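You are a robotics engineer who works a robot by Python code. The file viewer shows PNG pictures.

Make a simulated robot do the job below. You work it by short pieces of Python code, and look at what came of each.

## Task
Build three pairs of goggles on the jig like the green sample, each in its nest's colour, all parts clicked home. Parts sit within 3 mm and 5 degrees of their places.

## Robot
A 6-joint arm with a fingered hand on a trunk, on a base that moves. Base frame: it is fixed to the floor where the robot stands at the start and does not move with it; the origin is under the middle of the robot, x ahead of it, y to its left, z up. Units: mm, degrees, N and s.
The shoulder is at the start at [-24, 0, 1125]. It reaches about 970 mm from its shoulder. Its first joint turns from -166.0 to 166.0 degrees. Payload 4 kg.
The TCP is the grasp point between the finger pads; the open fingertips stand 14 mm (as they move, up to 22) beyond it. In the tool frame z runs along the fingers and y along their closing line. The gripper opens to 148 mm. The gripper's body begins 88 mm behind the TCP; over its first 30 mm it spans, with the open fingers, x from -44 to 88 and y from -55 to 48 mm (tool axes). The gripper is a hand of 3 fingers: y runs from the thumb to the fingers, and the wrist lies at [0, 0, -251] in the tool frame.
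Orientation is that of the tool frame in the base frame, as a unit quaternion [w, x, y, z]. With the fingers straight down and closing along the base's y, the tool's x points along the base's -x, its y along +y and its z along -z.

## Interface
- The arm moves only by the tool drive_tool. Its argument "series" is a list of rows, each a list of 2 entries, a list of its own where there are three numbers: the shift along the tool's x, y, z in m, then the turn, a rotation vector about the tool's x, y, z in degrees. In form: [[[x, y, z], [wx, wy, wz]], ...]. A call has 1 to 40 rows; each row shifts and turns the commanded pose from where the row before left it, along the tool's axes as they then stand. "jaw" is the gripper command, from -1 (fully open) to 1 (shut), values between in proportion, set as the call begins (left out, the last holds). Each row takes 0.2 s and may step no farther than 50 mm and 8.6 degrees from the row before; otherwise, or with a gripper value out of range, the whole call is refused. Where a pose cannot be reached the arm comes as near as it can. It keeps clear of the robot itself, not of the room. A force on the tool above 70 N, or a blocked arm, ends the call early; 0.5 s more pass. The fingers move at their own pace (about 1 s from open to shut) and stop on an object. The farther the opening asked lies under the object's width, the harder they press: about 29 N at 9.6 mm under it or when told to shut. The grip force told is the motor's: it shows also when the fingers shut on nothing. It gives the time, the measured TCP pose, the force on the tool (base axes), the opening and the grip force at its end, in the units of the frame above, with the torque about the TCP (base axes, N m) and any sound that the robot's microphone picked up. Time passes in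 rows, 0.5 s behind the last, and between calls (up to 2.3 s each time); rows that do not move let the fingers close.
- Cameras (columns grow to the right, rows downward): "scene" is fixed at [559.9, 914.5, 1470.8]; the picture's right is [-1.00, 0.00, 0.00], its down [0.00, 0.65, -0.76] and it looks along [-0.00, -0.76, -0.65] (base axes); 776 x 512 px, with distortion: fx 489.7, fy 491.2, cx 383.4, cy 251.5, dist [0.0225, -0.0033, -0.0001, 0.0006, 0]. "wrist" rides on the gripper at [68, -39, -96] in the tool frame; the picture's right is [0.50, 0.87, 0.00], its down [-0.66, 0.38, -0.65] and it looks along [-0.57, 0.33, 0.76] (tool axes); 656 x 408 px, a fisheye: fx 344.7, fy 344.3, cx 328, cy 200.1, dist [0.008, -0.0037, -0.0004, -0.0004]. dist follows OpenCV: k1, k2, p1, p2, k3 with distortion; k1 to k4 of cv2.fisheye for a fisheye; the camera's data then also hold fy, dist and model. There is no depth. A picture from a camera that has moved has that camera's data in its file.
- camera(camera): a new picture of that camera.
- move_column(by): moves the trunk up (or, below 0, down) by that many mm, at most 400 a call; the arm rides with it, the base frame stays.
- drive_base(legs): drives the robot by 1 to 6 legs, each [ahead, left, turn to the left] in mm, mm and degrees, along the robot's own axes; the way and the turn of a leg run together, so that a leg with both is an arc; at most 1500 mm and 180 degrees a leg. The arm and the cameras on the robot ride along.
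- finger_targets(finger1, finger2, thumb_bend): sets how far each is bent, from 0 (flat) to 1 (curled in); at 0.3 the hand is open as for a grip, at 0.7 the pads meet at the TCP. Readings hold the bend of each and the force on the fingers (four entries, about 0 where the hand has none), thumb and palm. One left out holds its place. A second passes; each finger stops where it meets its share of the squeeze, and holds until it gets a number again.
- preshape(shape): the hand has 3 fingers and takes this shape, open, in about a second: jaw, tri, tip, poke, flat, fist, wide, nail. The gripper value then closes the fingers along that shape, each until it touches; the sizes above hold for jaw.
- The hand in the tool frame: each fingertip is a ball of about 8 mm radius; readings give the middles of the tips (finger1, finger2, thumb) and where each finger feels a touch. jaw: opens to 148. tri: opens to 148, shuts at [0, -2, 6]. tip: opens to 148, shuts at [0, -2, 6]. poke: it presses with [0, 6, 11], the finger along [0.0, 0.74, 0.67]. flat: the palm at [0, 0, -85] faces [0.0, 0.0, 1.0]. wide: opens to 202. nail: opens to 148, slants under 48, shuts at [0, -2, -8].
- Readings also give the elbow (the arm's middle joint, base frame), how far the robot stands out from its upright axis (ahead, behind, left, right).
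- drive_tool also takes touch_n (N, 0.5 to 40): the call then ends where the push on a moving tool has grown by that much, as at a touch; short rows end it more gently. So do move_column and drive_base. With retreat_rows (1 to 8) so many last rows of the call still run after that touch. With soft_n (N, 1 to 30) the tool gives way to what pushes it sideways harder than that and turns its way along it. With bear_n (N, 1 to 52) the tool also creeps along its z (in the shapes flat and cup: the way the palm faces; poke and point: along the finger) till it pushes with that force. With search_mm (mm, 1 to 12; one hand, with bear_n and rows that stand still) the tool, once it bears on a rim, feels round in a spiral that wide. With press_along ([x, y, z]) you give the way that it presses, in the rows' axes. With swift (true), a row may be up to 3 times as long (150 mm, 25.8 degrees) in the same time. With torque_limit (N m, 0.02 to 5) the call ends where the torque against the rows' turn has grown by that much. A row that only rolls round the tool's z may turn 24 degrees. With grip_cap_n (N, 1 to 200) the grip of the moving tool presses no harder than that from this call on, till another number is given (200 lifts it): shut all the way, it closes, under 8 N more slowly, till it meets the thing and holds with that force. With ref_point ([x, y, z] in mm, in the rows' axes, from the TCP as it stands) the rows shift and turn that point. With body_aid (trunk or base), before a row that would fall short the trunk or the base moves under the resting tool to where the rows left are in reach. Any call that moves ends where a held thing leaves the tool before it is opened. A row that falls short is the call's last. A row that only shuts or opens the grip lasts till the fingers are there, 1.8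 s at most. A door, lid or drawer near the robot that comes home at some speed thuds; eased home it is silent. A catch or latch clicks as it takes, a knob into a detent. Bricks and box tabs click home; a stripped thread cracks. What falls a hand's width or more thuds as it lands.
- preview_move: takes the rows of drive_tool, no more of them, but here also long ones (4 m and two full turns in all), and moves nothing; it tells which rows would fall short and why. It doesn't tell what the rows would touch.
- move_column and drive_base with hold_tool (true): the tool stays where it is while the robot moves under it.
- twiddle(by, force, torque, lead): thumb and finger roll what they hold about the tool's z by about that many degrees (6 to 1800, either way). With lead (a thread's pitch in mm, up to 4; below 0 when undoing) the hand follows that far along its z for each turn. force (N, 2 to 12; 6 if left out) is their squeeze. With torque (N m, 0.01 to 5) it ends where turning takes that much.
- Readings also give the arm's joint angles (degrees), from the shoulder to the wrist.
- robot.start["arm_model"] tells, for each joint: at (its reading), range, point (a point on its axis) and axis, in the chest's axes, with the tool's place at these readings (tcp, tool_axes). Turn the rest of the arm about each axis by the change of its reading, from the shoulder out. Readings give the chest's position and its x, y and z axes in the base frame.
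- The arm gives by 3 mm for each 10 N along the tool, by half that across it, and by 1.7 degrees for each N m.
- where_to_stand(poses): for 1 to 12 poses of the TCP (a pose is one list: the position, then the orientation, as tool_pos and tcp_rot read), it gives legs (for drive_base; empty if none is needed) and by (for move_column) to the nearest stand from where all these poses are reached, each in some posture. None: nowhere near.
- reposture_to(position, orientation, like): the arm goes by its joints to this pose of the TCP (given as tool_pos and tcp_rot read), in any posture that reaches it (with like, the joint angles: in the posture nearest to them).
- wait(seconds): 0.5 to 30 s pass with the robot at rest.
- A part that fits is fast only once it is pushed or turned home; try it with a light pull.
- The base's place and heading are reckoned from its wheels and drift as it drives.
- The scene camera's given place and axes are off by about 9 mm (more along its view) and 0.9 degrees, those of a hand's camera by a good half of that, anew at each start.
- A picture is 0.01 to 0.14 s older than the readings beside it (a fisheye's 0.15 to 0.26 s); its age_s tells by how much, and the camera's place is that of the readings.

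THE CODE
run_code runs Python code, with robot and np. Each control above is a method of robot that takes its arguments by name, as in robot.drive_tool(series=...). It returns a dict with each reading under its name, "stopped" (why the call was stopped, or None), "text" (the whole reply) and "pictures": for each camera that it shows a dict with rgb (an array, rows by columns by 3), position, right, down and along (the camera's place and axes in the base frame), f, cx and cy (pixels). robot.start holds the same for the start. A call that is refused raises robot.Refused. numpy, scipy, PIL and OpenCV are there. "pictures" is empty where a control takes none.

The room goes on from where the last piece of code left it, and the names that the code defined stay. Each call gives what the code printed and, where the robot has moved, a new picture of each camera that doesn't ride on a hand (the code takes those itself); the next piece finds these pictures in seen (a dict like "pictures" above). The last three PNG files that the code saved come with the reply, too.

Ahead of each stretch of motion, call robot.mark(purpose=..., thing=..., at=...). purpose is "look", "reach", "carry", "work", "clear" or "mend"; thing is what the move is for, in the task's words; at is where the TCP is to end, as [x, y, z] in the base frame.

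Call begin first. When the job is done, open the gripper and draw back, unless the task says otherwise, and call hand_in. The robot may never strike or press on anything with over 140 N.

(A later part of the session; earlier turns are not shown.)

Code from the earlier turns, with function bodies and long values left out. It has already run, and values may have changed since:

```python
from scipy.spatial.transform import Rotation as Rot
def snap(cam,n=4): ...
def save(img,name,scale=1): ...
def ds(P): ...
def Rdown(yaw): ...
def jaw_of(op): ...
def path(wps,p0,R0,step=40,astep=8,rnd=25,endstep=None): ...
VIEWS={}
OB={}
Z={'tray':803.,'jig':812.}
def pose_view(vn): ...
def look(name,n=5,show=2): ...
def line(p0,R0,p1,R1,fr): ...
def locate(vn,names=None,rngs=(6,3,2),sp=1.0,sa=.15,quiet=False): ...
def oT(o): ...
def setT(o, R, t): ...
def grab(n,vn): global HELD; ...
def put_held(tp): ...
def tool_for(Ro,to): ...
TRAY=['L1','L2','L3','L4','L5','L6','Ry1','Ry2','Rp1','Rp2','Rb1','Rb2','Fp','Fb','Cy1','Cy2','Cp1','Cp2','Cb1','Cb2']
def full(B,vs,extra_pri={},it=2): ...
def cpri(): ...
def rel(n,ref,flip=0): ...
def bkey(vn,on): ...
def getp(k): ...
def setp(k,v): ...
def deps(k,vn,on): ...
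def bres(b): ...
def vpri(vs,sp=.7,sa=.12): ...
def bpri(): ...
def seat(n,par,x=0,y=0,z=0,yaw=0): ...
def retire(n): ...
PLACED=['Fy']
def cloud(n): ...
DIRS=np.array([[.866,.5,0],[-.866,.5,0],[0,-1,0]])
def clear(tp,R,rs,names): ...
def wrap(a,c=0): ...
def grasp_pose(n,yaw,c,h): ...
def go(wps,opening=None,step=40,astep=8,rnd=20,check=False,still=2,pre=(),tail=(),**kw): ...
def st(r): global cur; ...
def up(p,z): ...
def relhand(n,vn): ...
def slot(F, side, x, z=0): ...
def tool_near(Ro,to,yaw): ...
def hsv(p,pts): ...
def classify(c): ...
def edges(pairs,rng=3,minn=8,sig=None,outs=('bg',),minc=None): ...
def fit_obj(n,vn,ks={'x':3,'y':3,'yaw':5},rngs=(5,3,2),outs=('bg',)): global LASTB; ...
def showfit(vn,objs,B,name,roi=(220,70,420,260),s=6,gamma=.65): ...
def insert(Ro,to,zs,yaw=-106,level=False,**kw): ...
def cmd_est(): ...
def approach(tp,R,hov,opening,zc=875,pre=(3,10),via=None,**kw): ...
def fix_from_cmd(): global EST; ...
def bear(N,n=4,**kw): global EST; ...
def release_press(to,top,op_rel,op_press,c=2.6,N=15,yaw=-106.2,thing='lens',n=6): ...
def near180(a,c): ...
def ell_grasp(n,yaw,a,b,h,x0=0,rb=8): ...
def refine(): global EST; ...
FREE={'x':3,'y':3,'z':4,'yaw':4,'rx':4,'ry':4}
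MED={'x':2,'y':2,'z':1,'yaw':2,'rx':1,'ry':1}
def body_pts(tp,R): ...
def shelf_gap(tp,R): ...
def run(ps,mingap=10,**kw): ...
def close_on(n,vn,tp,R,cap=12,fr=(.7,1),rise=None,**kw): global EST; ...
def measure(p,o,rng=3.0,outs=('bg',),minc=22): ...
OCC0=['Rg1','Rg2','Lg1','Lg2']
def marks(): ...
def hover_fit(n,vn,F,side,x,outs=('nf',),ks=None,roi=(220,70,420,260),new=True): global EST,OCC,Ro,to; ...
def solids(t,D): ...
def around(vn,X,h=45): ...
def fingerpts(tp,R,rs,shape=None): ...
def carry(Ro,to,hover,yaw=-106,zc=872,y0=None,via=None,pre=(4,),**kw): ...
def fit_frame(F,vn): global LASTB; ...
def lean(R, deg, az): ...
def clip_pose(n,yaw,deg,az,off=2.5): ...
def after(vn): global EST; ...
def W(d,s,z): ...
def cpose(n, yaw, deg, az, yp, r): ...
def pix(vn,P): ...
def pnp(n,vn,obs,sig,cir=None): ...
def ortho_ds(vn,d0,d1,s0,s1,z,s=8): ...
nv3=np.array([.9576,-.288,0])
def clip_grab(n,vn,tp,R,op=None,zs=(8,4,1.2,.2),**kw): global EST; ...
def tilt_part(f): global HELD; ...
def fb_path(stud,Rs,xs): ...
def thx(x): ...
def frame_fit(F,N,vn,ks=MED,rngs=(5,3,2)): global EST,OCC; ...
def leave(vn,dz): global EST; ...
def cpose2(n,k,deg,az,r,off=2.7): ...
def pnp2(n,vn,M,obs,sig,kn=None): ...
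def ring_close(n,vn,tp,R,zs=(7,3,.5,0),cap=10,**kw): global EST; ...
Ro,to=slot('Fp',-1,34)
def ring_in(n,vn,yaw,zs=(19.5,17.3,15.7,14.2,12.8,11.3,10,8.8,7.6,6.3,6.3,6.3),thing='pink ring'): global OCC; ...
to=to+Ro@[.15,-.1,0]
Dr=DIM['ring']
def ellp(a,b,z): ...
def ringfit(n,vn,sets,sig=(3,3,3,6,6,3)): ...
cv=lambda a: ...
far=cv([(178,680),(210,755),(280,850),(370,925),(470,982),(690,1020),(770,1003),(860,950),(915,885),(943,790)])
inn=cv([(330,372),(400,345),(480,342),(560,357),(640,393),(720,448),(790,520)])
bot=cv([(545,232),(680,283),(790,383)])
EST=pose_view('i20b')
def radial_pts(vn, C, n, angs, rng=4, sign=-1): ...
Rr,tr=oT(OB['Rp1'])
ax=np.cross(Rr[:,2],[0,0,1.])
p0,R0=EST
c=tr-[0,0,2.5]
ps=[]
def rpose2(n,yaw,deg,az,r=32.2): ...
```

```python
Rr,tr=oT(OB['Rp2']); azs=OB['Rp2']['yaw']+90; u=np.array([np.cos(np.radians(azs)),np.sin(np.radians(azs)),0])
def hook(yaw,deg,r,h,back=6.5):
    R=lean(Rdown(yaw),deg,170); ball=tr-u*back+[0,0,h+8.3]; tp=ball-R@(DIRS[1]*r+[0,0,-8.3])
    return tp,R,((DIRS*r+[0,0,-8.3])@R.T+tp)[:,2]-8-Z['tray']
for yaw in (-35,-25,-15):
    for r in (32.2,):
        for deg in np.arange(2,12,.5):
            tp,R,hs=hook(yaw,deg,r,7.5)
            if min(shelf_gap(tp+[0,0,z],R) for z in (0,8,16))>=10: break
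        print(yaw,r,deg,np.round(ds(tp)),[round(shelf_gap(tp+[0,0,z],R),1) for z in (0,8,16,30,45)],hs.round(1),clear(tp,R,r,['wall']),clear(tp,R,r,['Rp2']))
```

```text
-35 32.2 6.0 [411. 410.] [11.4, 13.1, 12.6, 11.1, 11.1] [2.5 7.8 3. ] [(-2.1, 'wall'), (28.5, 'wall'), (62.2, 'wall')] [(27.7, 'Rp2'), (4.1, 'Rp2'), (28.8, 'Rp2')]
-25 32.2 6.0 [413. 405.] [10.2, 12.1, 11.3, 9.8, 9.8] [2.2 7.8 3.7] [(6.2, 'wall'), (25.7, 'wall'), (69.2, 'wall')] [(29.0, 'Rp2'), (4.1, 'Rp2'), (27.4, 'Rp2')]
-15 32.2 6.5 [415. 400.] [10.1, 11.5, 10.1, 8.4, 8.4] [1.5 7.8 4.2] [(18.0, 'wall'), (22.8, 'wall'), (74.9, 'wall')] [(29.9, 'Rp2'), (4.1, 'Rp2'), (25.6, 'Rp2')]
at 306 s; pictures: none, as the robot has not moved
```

```python
leave('i22',1.8); p0,R0=EST
tp,R,hs=hook(-28,6.5,32.2,8); print(hs,clear(tp,R,32.2,['wall']))
robot.mark(purpose='reach',thing='pink ring',at=list(tp))
sh=R0@[1.3,-1.4,0]
ps=[(p0+sh*.7+[0,0,2],R0),(p0+sh+[0,0,6],R0),(p0+sh+[0,0,15],R0),(p0+sh+[0,0,26],R0)]; e=ps[-1]
th=tp-nv3*7
ps+=path([(up(e[0],872),R0),(up(tp,856)-nv3*30,R),(th+[0,0,23],R)],e[0],e[1],40,8,20)+[(th+[0,0,z],R) for z in (19,18,18,18)]
run(ps,jaw=jaw_of(47.5))
OCC=[]; look('p43',show=2); locate('p43',TRAY); EST=pose_view('p43'); fit_obj('Rp2','p43'); showfit('p43',['Rp2'],LASTB,'a.png',roi=(150,60,520,380),s=3)
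```

```text
[2.29561071 8.3        3.60818843] [(3.0, 'wall'), (26.9, 'wall'), (67.2, 'wall')]
   shelf gap 20
time: 309.8 | tool_pos: [792.7, 163.5, 826.4] | wrist_force: [0.2, -0.3, 0.0] | opening: 48.0 | finger_force: 0.0 | fingertips: [[27.2, 16.2, -8.4], [-26.5, 16.6, -7.8], [0.5, -32.0, -7.9]] | joint angles: [-13.0, 45.8, 0.0, 87.5, -4.3, 33.0, -62.8]
   EXTRA {'mean force': [0.01, 0.18, 0.09]}
   reading-aim ([1.67, 4.0, 0.12], [-0.0, 0.07, 0.43])
   cam-aim ([3.15, 3.24, 0.15], [-0.02, 0.12, 0.51])
   locate p43 [('Rp2', 78), ('Rb2', 27)] 0.36 [-0.28  0.15 -0.83 -0.01  0.17 -0.16] est-aim ([2.87, 3.39, -0.68], [-0.03, 0.28, 0.35])
   fit Rp2 78 0.29 {'x': (-0.01, 0.06), 'y': (-0.03, 0.06), 'yaw': (1.55, 0.44)}
at 310 s; pictures: scene, p43.png, a.png
```

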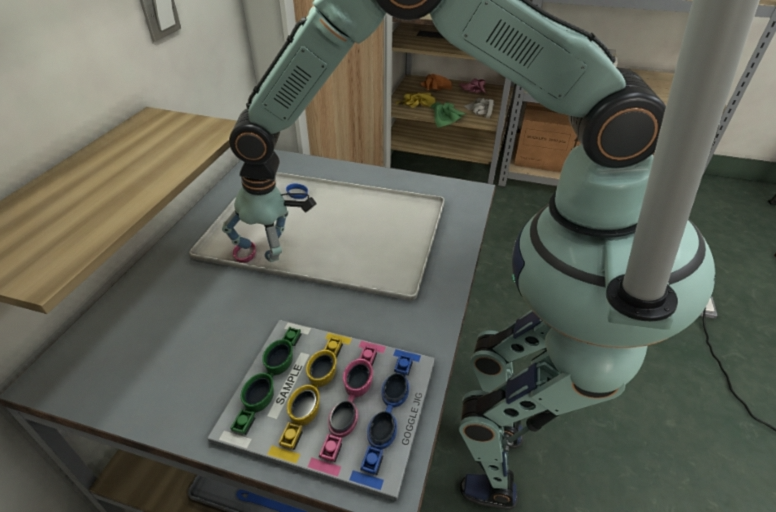

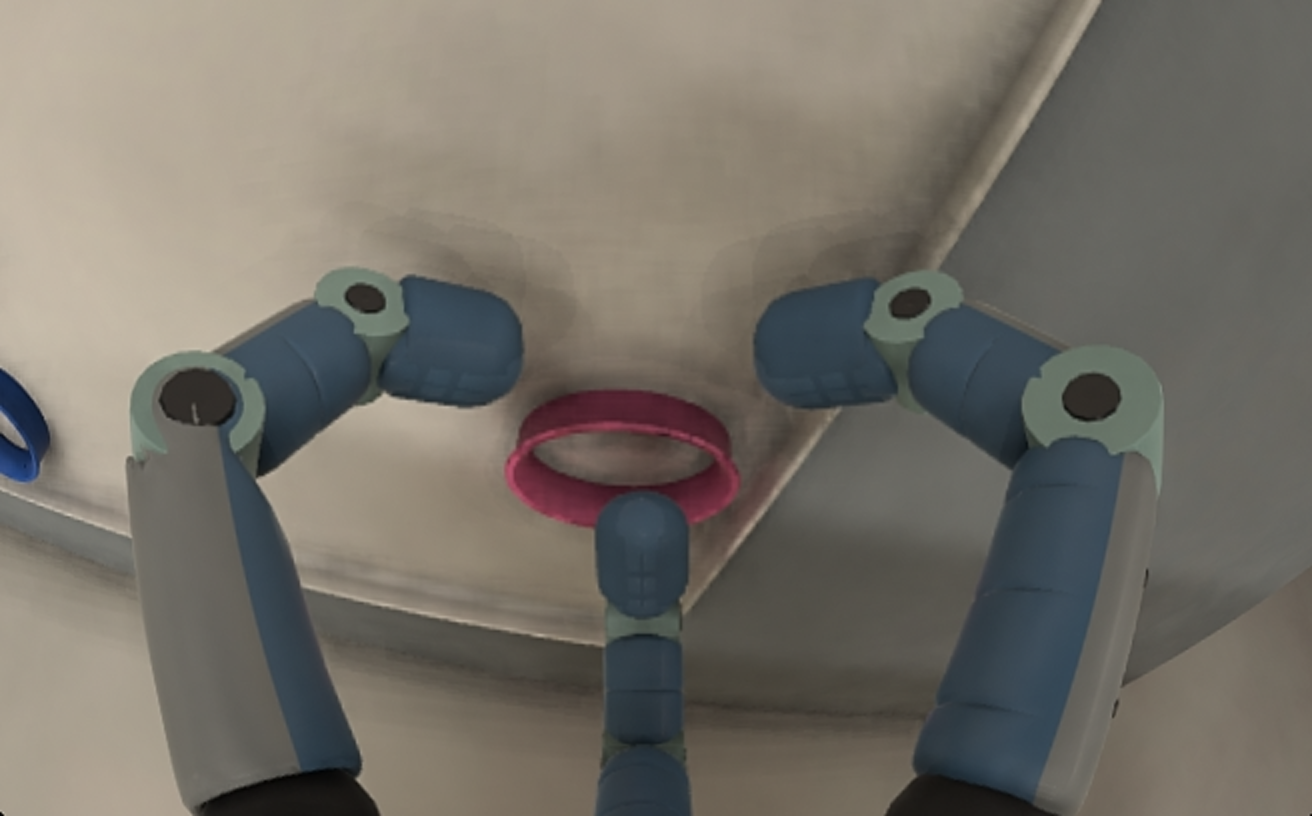

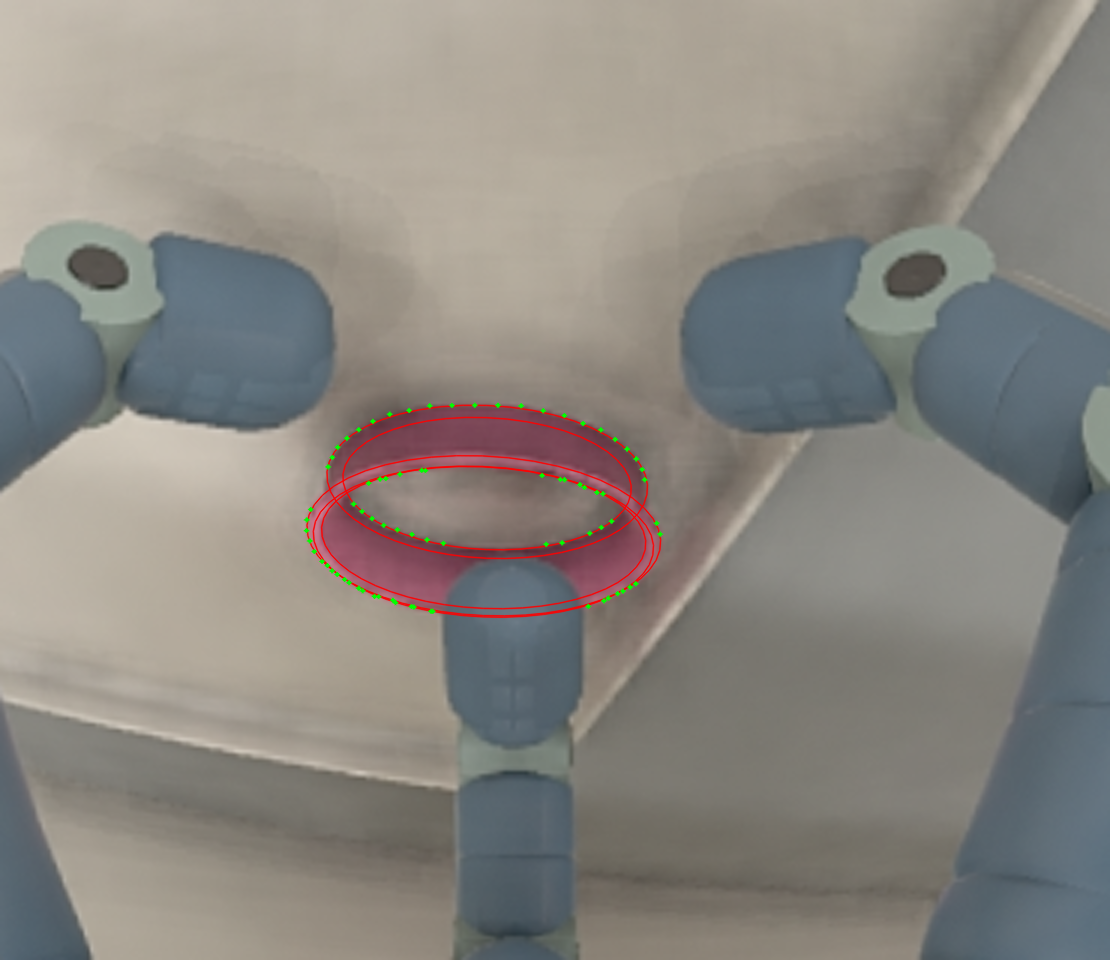

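```python
Rr,tr=oT(OB['Rp2']); azs=OB['Rp2']['yaw']+90; u=np.array([np.cos(np.radians(azs)),np.sin(np.radians(azs)),0])
tp,R,hs=hook(-28,6.5,32,7.6)
r=run([(tp+[0,0,z]-nv3*o,R) for z,o in ((14,2),(9.5,.3),(5,0),(1.3,0),(0,0))],touch_n=3,mingap=8); assert not r['stopped']
ud=np.array([np.cos(np.radians(1)),np.sin(np.radians(1)),0]); ps=[]
for x in (3,8,18,32,47,60,69,72,72,72):
    t_,R_,_=hook(-28,6.5*np.clip(1-(x-8)/60,0,1),32,7.2); ps.append((t_-ud*x,R_))
robot.mark(purpose='carry',thing='pink ring',at=list(ps[-1][0]))
run(ps,mingap=8)
look('p44',show=2); retire('Rp2'); TRAY.append('Rp2'); locate('p44',['Rb1','Rb2']); EST=pose_view('p44')
OB['Rp2'].update(x=tr[0]-66.5*ud[0],y=tr[1]-66.5*ud[1]); fit_obj('Rp2','p44',{'x':5,'y':5,'yaw':15},rngs=(10,6,3,2)); showfit('p44',['Rp2'],LASTB,'a.png',roi=(150,60,520,380),s=3); print(ds(oT(OB['Rp2'])[1]),OB['Rp2']['yaw'])
```

```text
shelf gap 12
time: 311.1 | tool_pos: [797.4, 155.3, 809.3] | wrist_force: [-0.3, -0.5, -0.4] | opening: 48.0 | finger_force: 0.0 | fingertips: [[27.2, 16.2, -8.4], [-26.5, 16.6, -7.8], [0.5, -32.0, -7.9]] | joint angles: [-12.2, 47.9, 0.0, 86.5, -4.2, 31.4, -63.1]
   reading-aim ([-0.53, -1.99, 1.4], [0.05, -0.3, -0.04])
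   shelf gap 13
time: 313.2 | tool_pos: [723.9, 155.6, 811.7] | wrist_force: [-0.1, 0.8, -1.2] | opening: 48.1 | finger_force: 0.2 | fingertips: [[27.2, 16.2, -8.4], [-26.5, 16.6, -7.8], [0.5, -32.0, -7.9]] | joint angles: [-11.3, 42.7, 0.0, 97.9, -2.8, 31.5, -65.0]
   EXTRA {'mean force': [-0.15, 0.08, -0.21]}
   reading-aim ([-0.91, -0.63, 0.71], [-0.11, -0.44, -0.02])
   cam-aim ([-0.81, -2.47, 1.08], [0.02, -0.49, 0.03])
   locate p44 [('Rb1', 15), ('Rb2', 57)] 0.31 [-0.25 -0.05 -0.72  0.12 -0.01  0.04] est-aim ([-1.06, -2.51, 0.36], [0.14, -0.5, 0.07])
   fit Rp2 83 0.37 {'x': (-1.17, 0.05), 'y': (-3.18, 0.05), 'yaw': (2.89, 0.41)}
[384.22574177 394.64673518] -86.97060440174144
at 313 s; pictures: scene, p44.png, a.png
```

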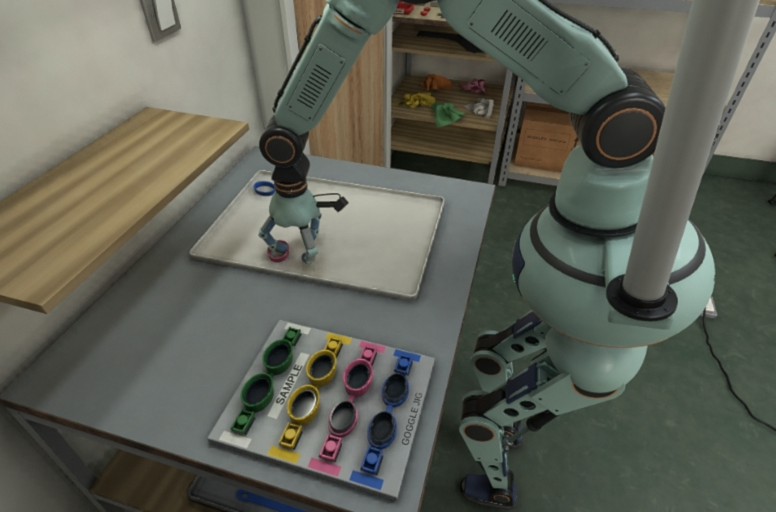

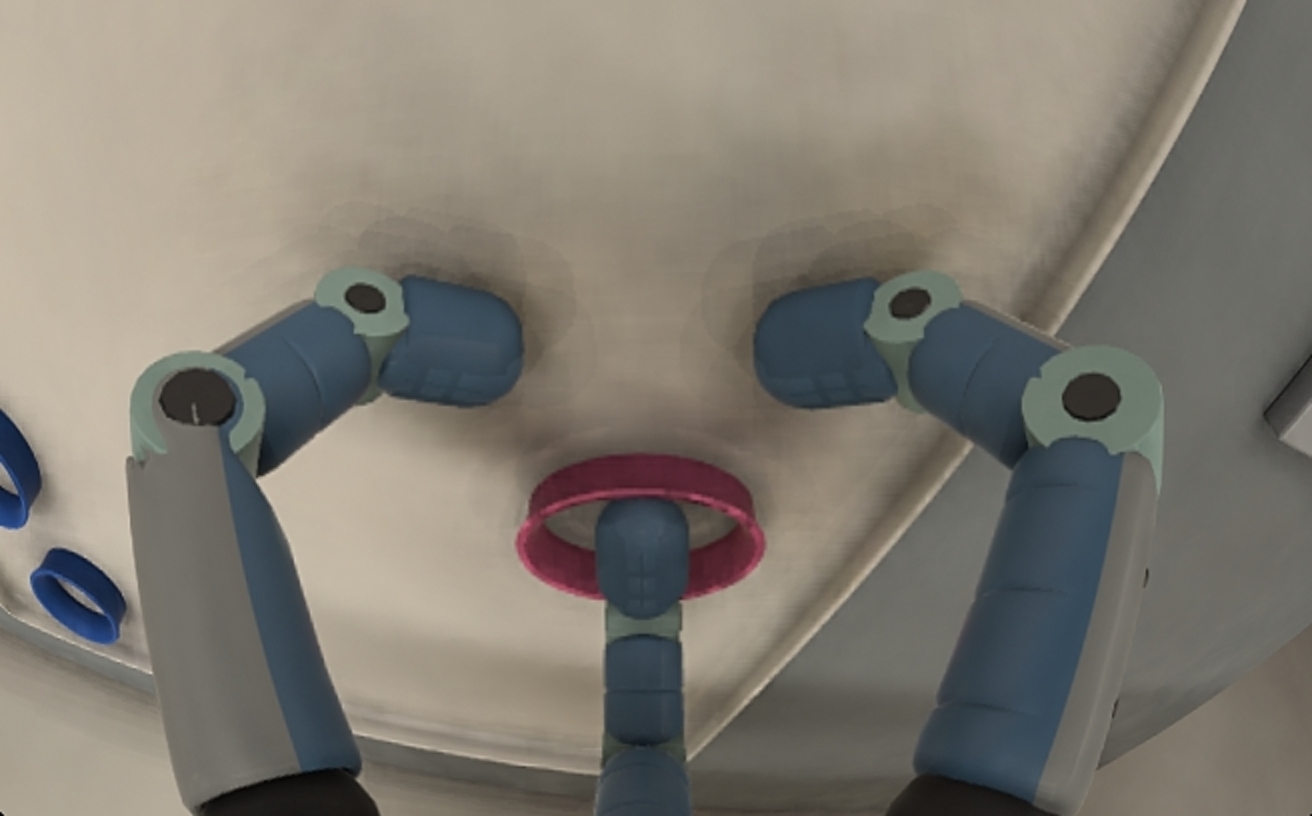

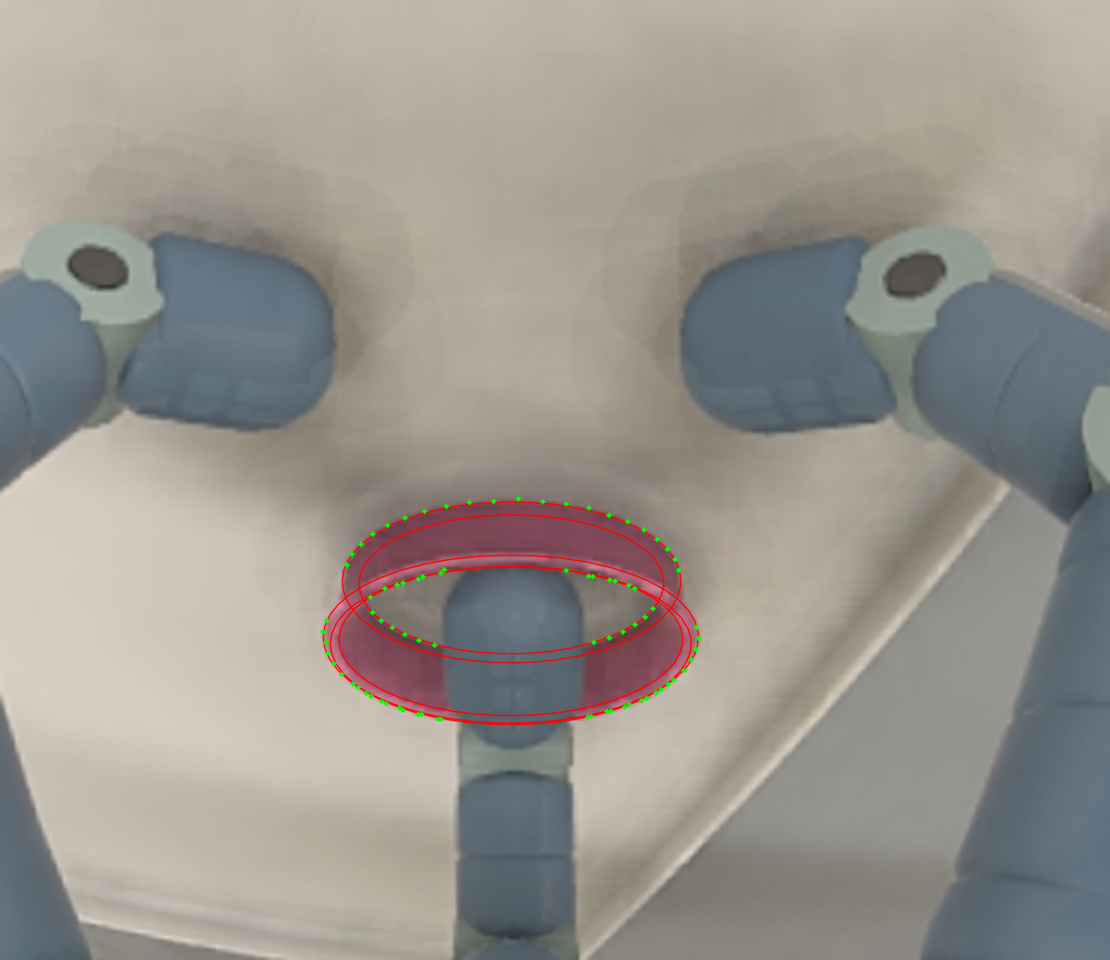

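```python
p0,R0=EST
tp,R,r=ell_grasp('Rp2',OB['Rp2']['yaw'],28.6,21.5,1.2); print(shelf_gap(tp+[0,0,16],R),clear(tp,R,36,['wall']))
robot.mark(purpose='reach',thing='pink ring',at=list(tp))
ps=[(p0+ud*1.5+[0,0,4],R0),(p0+ud*4+[0,0,12],R0)]
ps+=line(p0+ud*4+[0,0,17],R0,tp+[0,0,17],R,(.1,.23,.36,.5,.64,.78,.9,.98))+[(tp+[0,0,z],R) for z in (15,14.5,14.5)]
run(ps,jaw=jaw_of(55))
look('p45',show=0); locate('p45',TRAY); EST=pose_view('p45'); fit_obj('Rp2','p45'); showfit('p45',['Rp2'],LASTB,'a.png',roi=(150,20,520,300),s=3)
```

```text
15.158018947566461 [(3.1, 'wall'), (70.6, 'wall'), (57.1, 'wall')]
   shelf gap 15
time: 315.9 | tool_pos: [769.9, 157.4, 825.5] | wrist_force: [0.8, -0.7, 0.2] | opening: 53.6 | finger_force: 0.0 | fingertips: [[31.3, 18.1, -4.1], [-30.3, 17.3, -5.1], [0.3, -36.2, -3.9]] | joint angles: [-11.9, 46.4, 0.0, 85.8, -2.5, 40.8, -5.7]
   reading-aim ([-0.55, 2.98, 0.01], [-0.09, 0.4, -0.19])
   cam-aim ([-0.26, 1.62, -0.26], [-0.03, 0.4, -0.24])
   locate p45 [('Rb1', 40), ('Rb2', 54), ('Rp2', 67)] 0.29 [ 0.98 -1.09  0.51  0.2   0.03 -0.14] est-aim ([0.72, 0.53, 0.25], [0.17, 0.44, -0.37])
   fit Rp2 68 0.34 {'x': (-0.01, 0.04), 'y': (-0.02, 0.05), 'yaw': (0.81, 0.39)}
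at 316 s; pictures: scene, a.png
```

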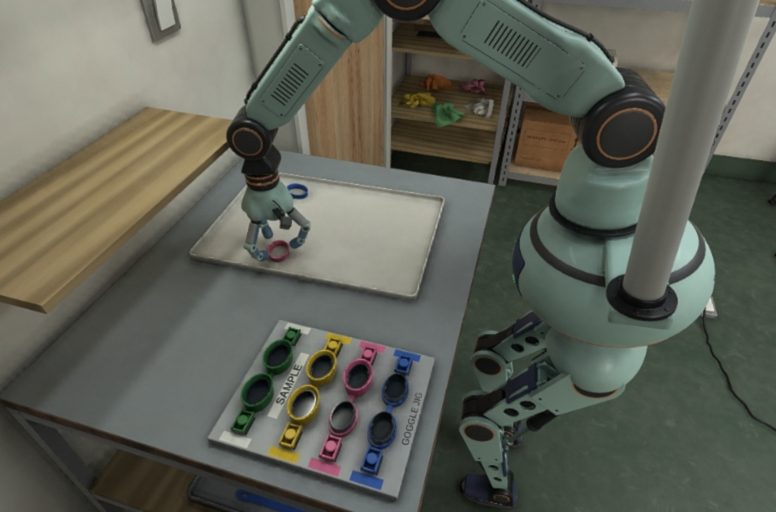

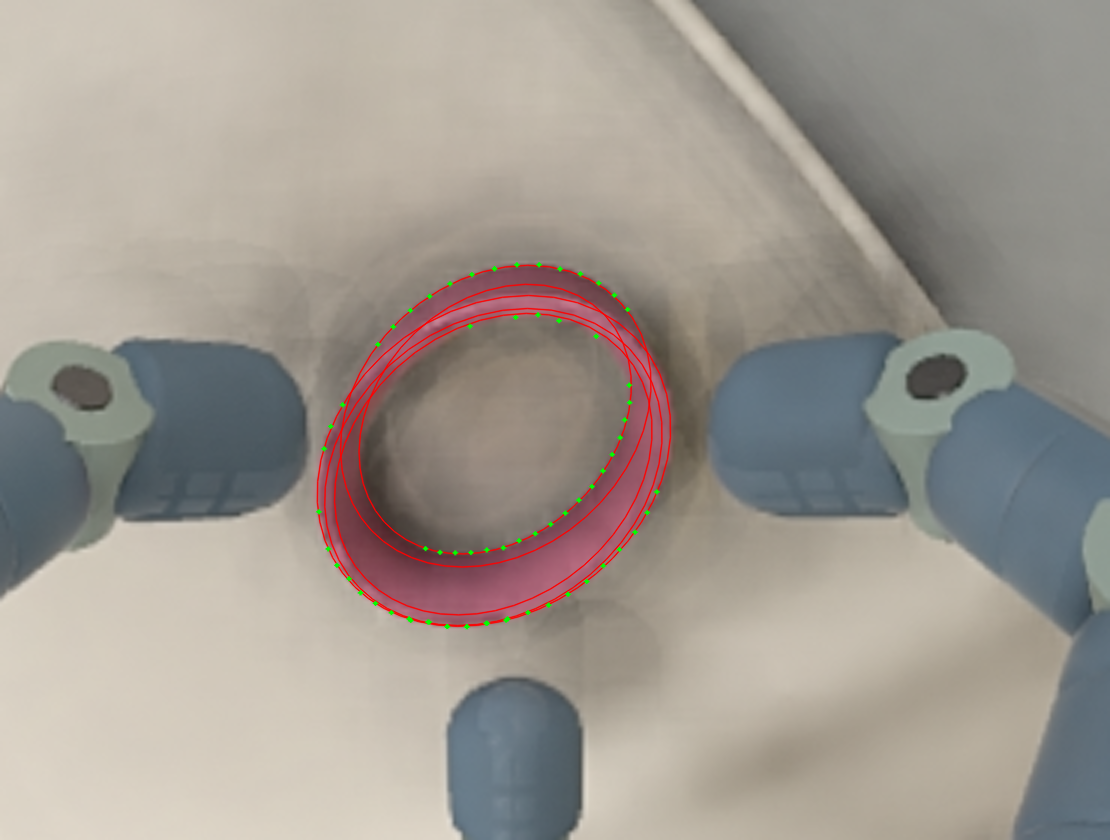

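```python
def ring_close(n,vn,tp,R,zs=(10.5,5.5,1.5,0),cap=10,**kw):
    global EST
    r=run([(tp+[0,0,z],R) for z in zs],touch_n=4,**kw); assert not r['stopped']
    run([EST]*4,jaw=1,grip_cap_n=cap,**kw); print(cur['finger forces'],cur['touch'])
    look(vn,show=0)
    try: locate(vn,[m for m in TRAY if m!=n])
    except Exception as e: print('locate failed',e)
    retire(n); setT(OB[n],*oT(OB[n])); fit_obj(n,vn,{**FREE,'z':1.5,'rx':2,'ry':2},rngs=(8,5,3,2)); grab(n,vn); EST=pose_view(vn); showfit(vn,[n],LASTB,'b.png',roi=(210,70,430,270),s=4)
    assert 38<cur['opening']<48 and all(t is not None for t in cur['touch'])
tp,R,r=ell_grasp('Rp2',OB['Rp2']['yaw'],28.6,21.5,1.2)
ring_close('Rp2','p46',tp,R)
Ro,to=slot('Fp',1,34); tq,Rq=tool_near(Ro,to+[0,0,7.6],-106); print(clear(tq,Rq,30,['Ry1','Ry2','L1','L6','Cp2','Rp1']))
robot.mark(purpose='carry',thing='pink ring',at=list(tq))
p0,R0=EST; tq,Rq=tool_near(Ro,to,-106)
go([(up(p0,862)-nv3*25,R0),(up(tq,878),Rq),(tq+[0,0,26.5],Rq)],pre=(4,12,20),tail=(-3,-4))
print(cur['finger forces'],cur['touch'])
hover_fit('Rp2','h20','Fp',1,34,outs=('bg','dark'),ks={**MED,'rx':2,'ry':2})
```

```text
shelf gap 11
time: 317.2 | tool_pos: [770.8, 154.5, 811.6] | wrist_force: [0.6, -0.2, 0.0] | opening: 53.6 | finger_force: 0.1 | fingertips: [[31.3, 18.1, -4.1], [-30.3, 17.3, -5.1], [0.3, -36.2, -3.9]] | joint angles: [-11.9, 47.8, 0.0, 86.0, -3.3, 38.6, -6.0]
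   reading-aim ([0.37, 0.06, 0.61], [-0.56, -0.1, -0.12])
   shelf gap 11
time: 318.7 | tool_pos: [771.1, 154.4, 811.6] | wrist_force: [-1.0, -0.1, 0.4] | opening: 43.9 | finger_force: 9.7 | fingertips: [[28.2, 16.8, -7.5], [-17.9, 10.7, -8.6], [-0.4, -33.7, -6.2]] | joint angles: [-11.9, 47.8, 0.0, 86.0, -3.3, 38.6, -6.0]
   EXTRA {'mean force': [0.07, 0.06, 0.29], 'touch': [[23.8, 10.5, -4.9], [-14.2, 6.4, -4.7], [1.4, -26.0, -5.5]]}
   reading-aim ([0.67, -0.04, 0.61], [-0.56, -0.1, -0.12])
[1.7, 1.3, 0.0, 0.0, 2.4, 0.1] [[23.8, 10.5, -4.9], [-14.2, 6.4, -4.7], [1.4, -26.0, -5.5]]
   cam-aim ([-0.24, -1.68, 0.45], [-0.53, -0.17, -0.06])
   locate p46 [('Rb1', 18), ('Rb2', 44)] 0.21 [ 0.81  0.03 -0.87  0.18  0.01  0.09] est-aim ([0.57, -1.64, -0.43], [-0.35, -0.17, 0.03])
   fit Rp2 51 0.35 {'x': (-4.12, 0.11), 'y': (5.62, 0.18), 'z': (-0.19, 0.3), 'yaw': (-1.76, 0.64), 'rx': (0.28, 0.49), 'ry': (-0.21, 0.44)}
   in hand Rp2 [ 7.61 -7.04  6.9 ] [ 0.13  0.15 -1.79]
[(10.4, 'Ry1'), (4.9, 'Ry2'), (6.5, 'L6')]
   shelf gap 11
time: 322.9 | tool_pos: [610.5, 525.3, 842.0] | wrist_force: [-0.1, -0.3, -1.3] | opening: 41.5 | finger_force: 9.8 | fingertips: [[26.0, 16.4, -8.5], [-15.8, 10.0, -10.2], [-0.2, -32.8, -7.5]] | joint angles: [-54.2, 42.2, 0.0, 98.7, -10.2, 35.4, 60.0]
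   EXTRA {'mean force': [0.01, -0.37, -0.07], 'touch': [[23.0, 10.2, -0.9], [-14.1, 3.7, -4.0], [2.3, -27.6, -7.0]]}
   reading-aim ([-2.62, 3.32, 0.42], [0.08, 0.25, 0.51])
[7.7, 7.0, 0.0, 0.0, 9.8, 0.1] [[23.0, 10.2, -0.9], [-14.1, 3.7, -4.0], [2.3, -27.6, -7.0]]
   cam-aim ([-2.73, 2.34, -0.29], [0.06, 0.31, 0.43])
   locate h20 [('Ny', 18), ('Np', 9), ('Nb', 19), ('Ty', 30), ('Tp', 18), ('Fg', 26), ('Rg2', 29), ('Ry1', 23), ('Ry2', 23), ('Fb', 8), ('Rp1', 18)] 0.54 [-0.35  0.08 -1.34 -0.07 -0.26  0.03] est-aim ([-3.08, 2.42, -1.63], [-0.01, 0.05, 0.46])
   frame [18] [-0.04, 0.17, -0.05]
   fit Rp2 51 0.77 {'x': (-1.69, 0.07), 'y': (0.65, 0.23), 'z': (1.02, 0.29), 'yaw': (1.76, 0.74), 'rx': (-8.45, 0.42), 'ry': (-3.4, 0.38)}
   in hand Rp2 [ 7.82 -8.85  5.88] [-8.33 -3.24  0.22]
   rel Rp2 [ 1.32  5.79 21.89] [-8.51 -3.41  2.49]
at 323 s; pictures: scene, b.png, a.png
```

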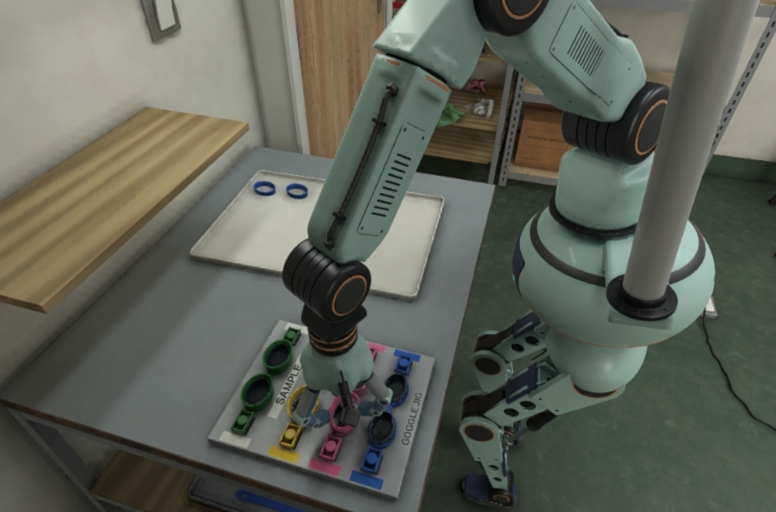

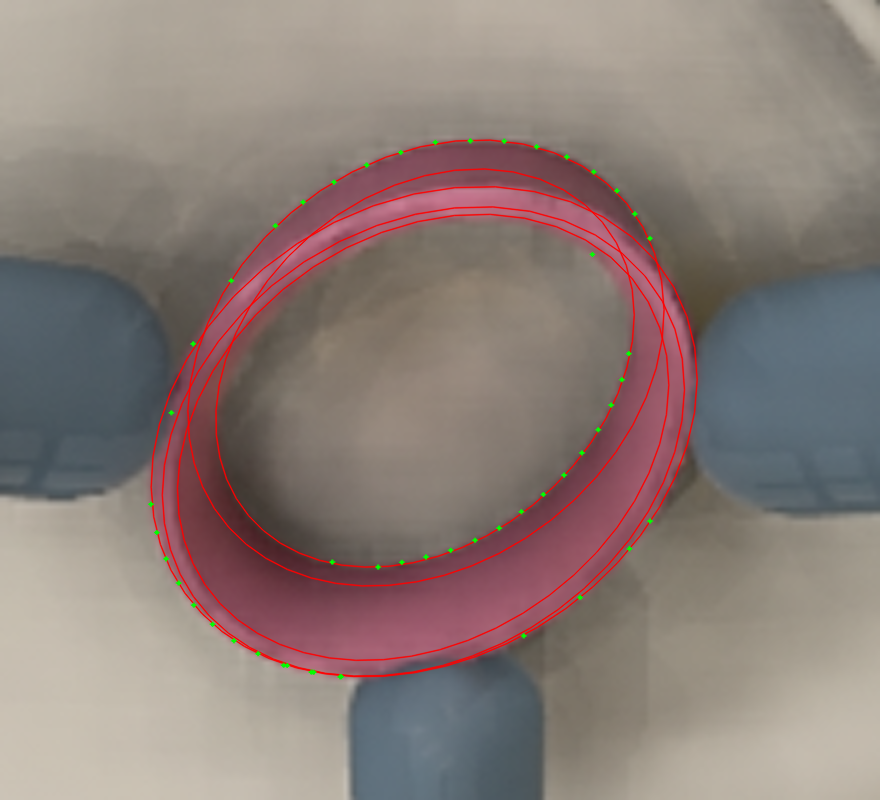

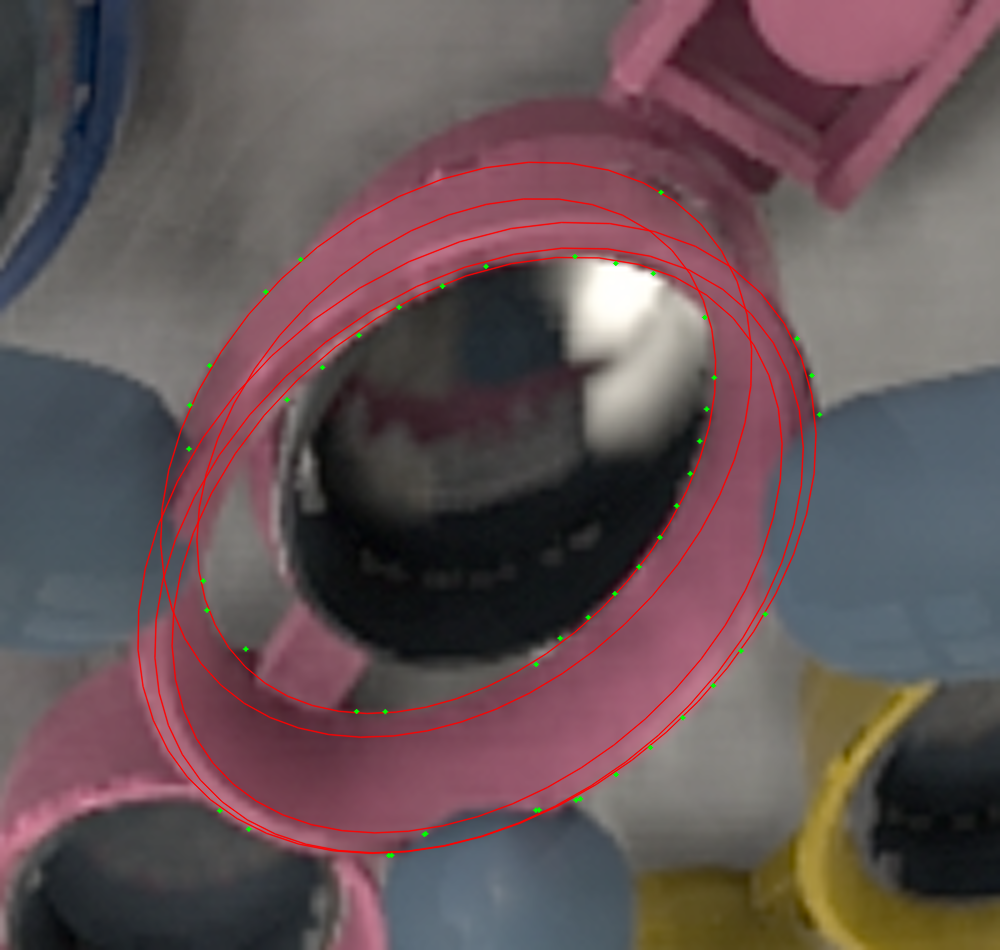

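```python
look('h20b',n=8,show=0); print(np.abs(VIEWS['h20b']['rgb']-VIEWS['h20']['rgb']).mean())
put_held(pose_view('h20b')); OCC=OCC0+PLACED+['Rp2']; locate('h20b',marks()); put_held(pose_view('h20b'))
for i in range(2): fit_obj('Rp2','h20b',FREE,rngs=(3,2,2),outs=('bg','dark'))
grab('Rp2','h20b'); rel('Rp2',(Ro,to)); EST=pose_view('h20b')
showfit('h20b',['Rp2'],LASTB,'a.png',roi=(230,70,410,260),s=6); showfit('h20b',[],[],'b.png',roi=(230,70,410,260),s=6)
tq,Rq=tool_near(Ro,to+[0,0,7.6],-106); print(np.round(-Rq[:,2]@np.c_[nv3,[.288,.9576,0]],2),clear(tq,Rq,[30.7,18.7,32.8],['Ry1','Ry2','L1','L6','Cp2','Rp1','Fb']))
showfit('h20b',['Fp','Np','Cp2','L2','Ry1','Rp1','L6'],[],'c.png',roi=(130,0,540,380),s=3)
```

```text
cam-aim ([0.35, -0.08, 1.34], [0.07, 0.26, -0.03])
1.9531206
   locate h20b [('Ny', 19), ('Np', 10), ('Nb', 18), ('Ty', 26), ('Tp', 21), ('Fg', 26), ('Rg2', 27), ('Ry1', 23), ('Ry2', 23), ('Fb', 8), ('Rp1', 21)] 0.51 [-0.31  0.09 -1.37 -0.12 -0.22  0.03] est-aim ([0.04, 0.01, -0.03], [-0.05, 0.04, -0.0])
   fit Rp2 55 0.54 {'x': (-0.16, 0.06), 'y': (0.7, 0.22), 'z': (0.96, 0.27), 'yaw': (1.2, 0.67), 'rx': (-1.55, 0.39), 'ry': (0.1, 0.38)}
   fit Rp2 51 0.52 {'x': (-0.01, 0.07), 'y': (0.09, 0.23), 'z': (0.1, 0.28), 'yaw': (0.42, 0.68), 'rx': (-0.38, 0.38), 'ry': (0.17, 0.39)}
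   in hand Rp2 [ 8.54 -9.21  4.82] [-10.25  -2.97   1.87]
   rel Rp2 [ 2.05  6.15 22.92] [-10.46  -3.2    4.14]
[-0.18 -0.05] [(9.5, 'Ry1'), (3.8, 'Rp1'), (-4.2, 'L6')]
at 323 s; pictures: a.png, b.png, c.png
```

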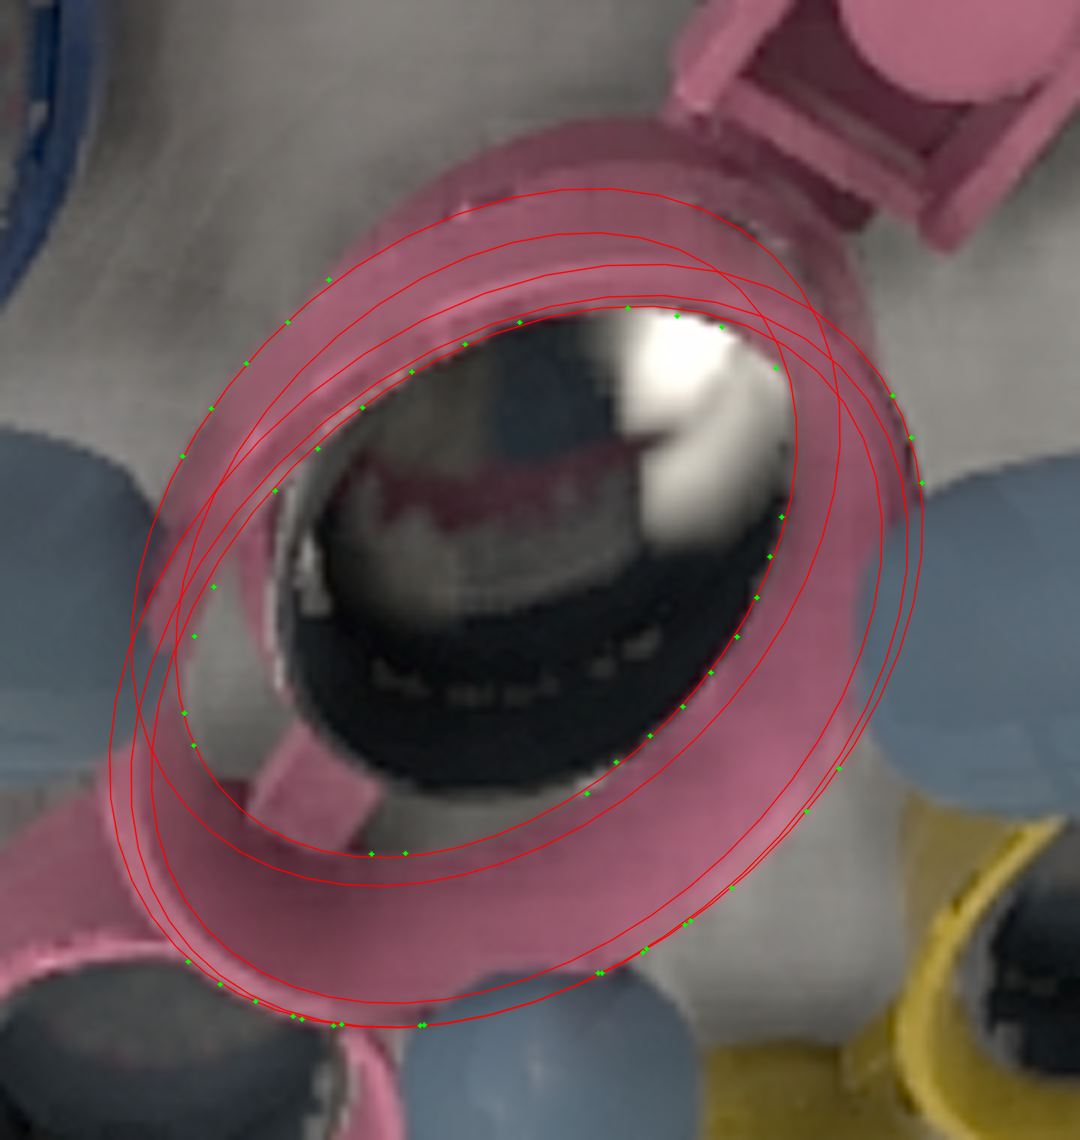

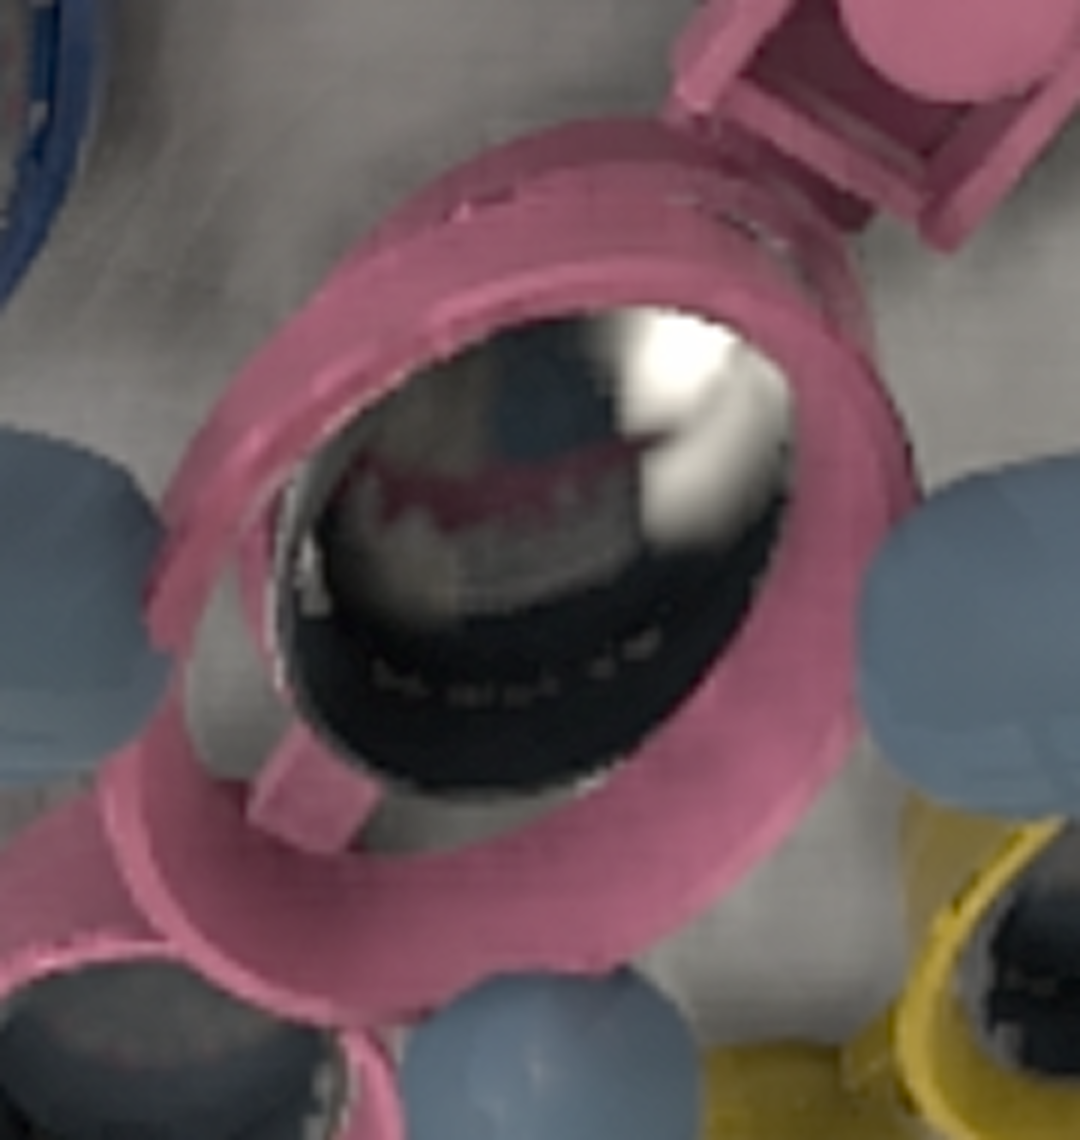

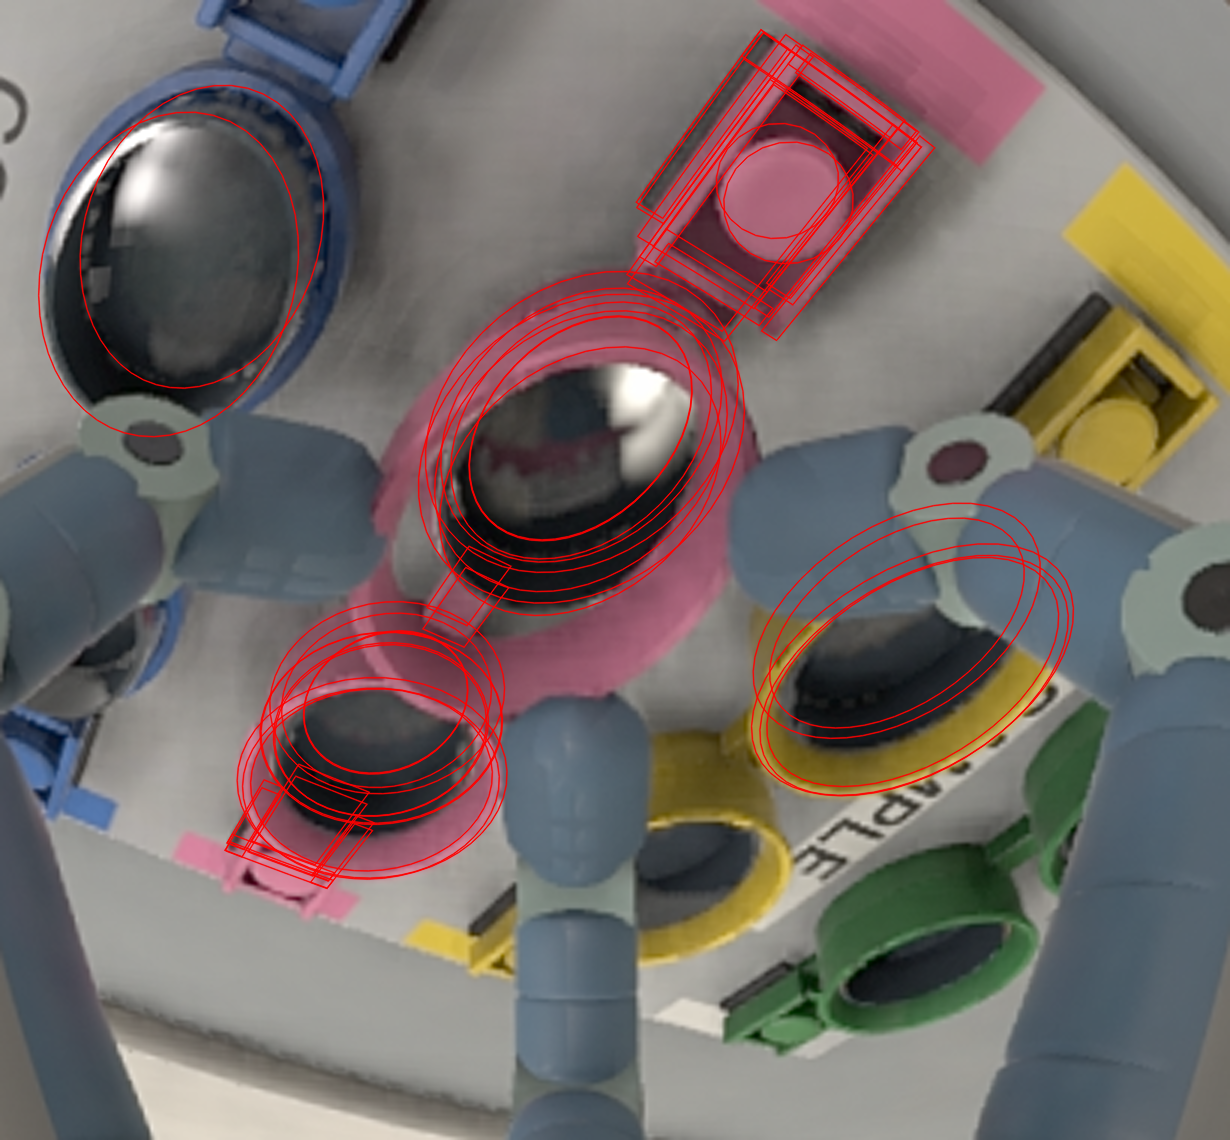

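```python
import inspect
p=snap('wrist',5); save(p['rgb'],'w.png',2)
q=snap('scene',3); save(q['rgb'],'s.png',2)
```

```text
at 323 s; pictures: w.png, s.png
```

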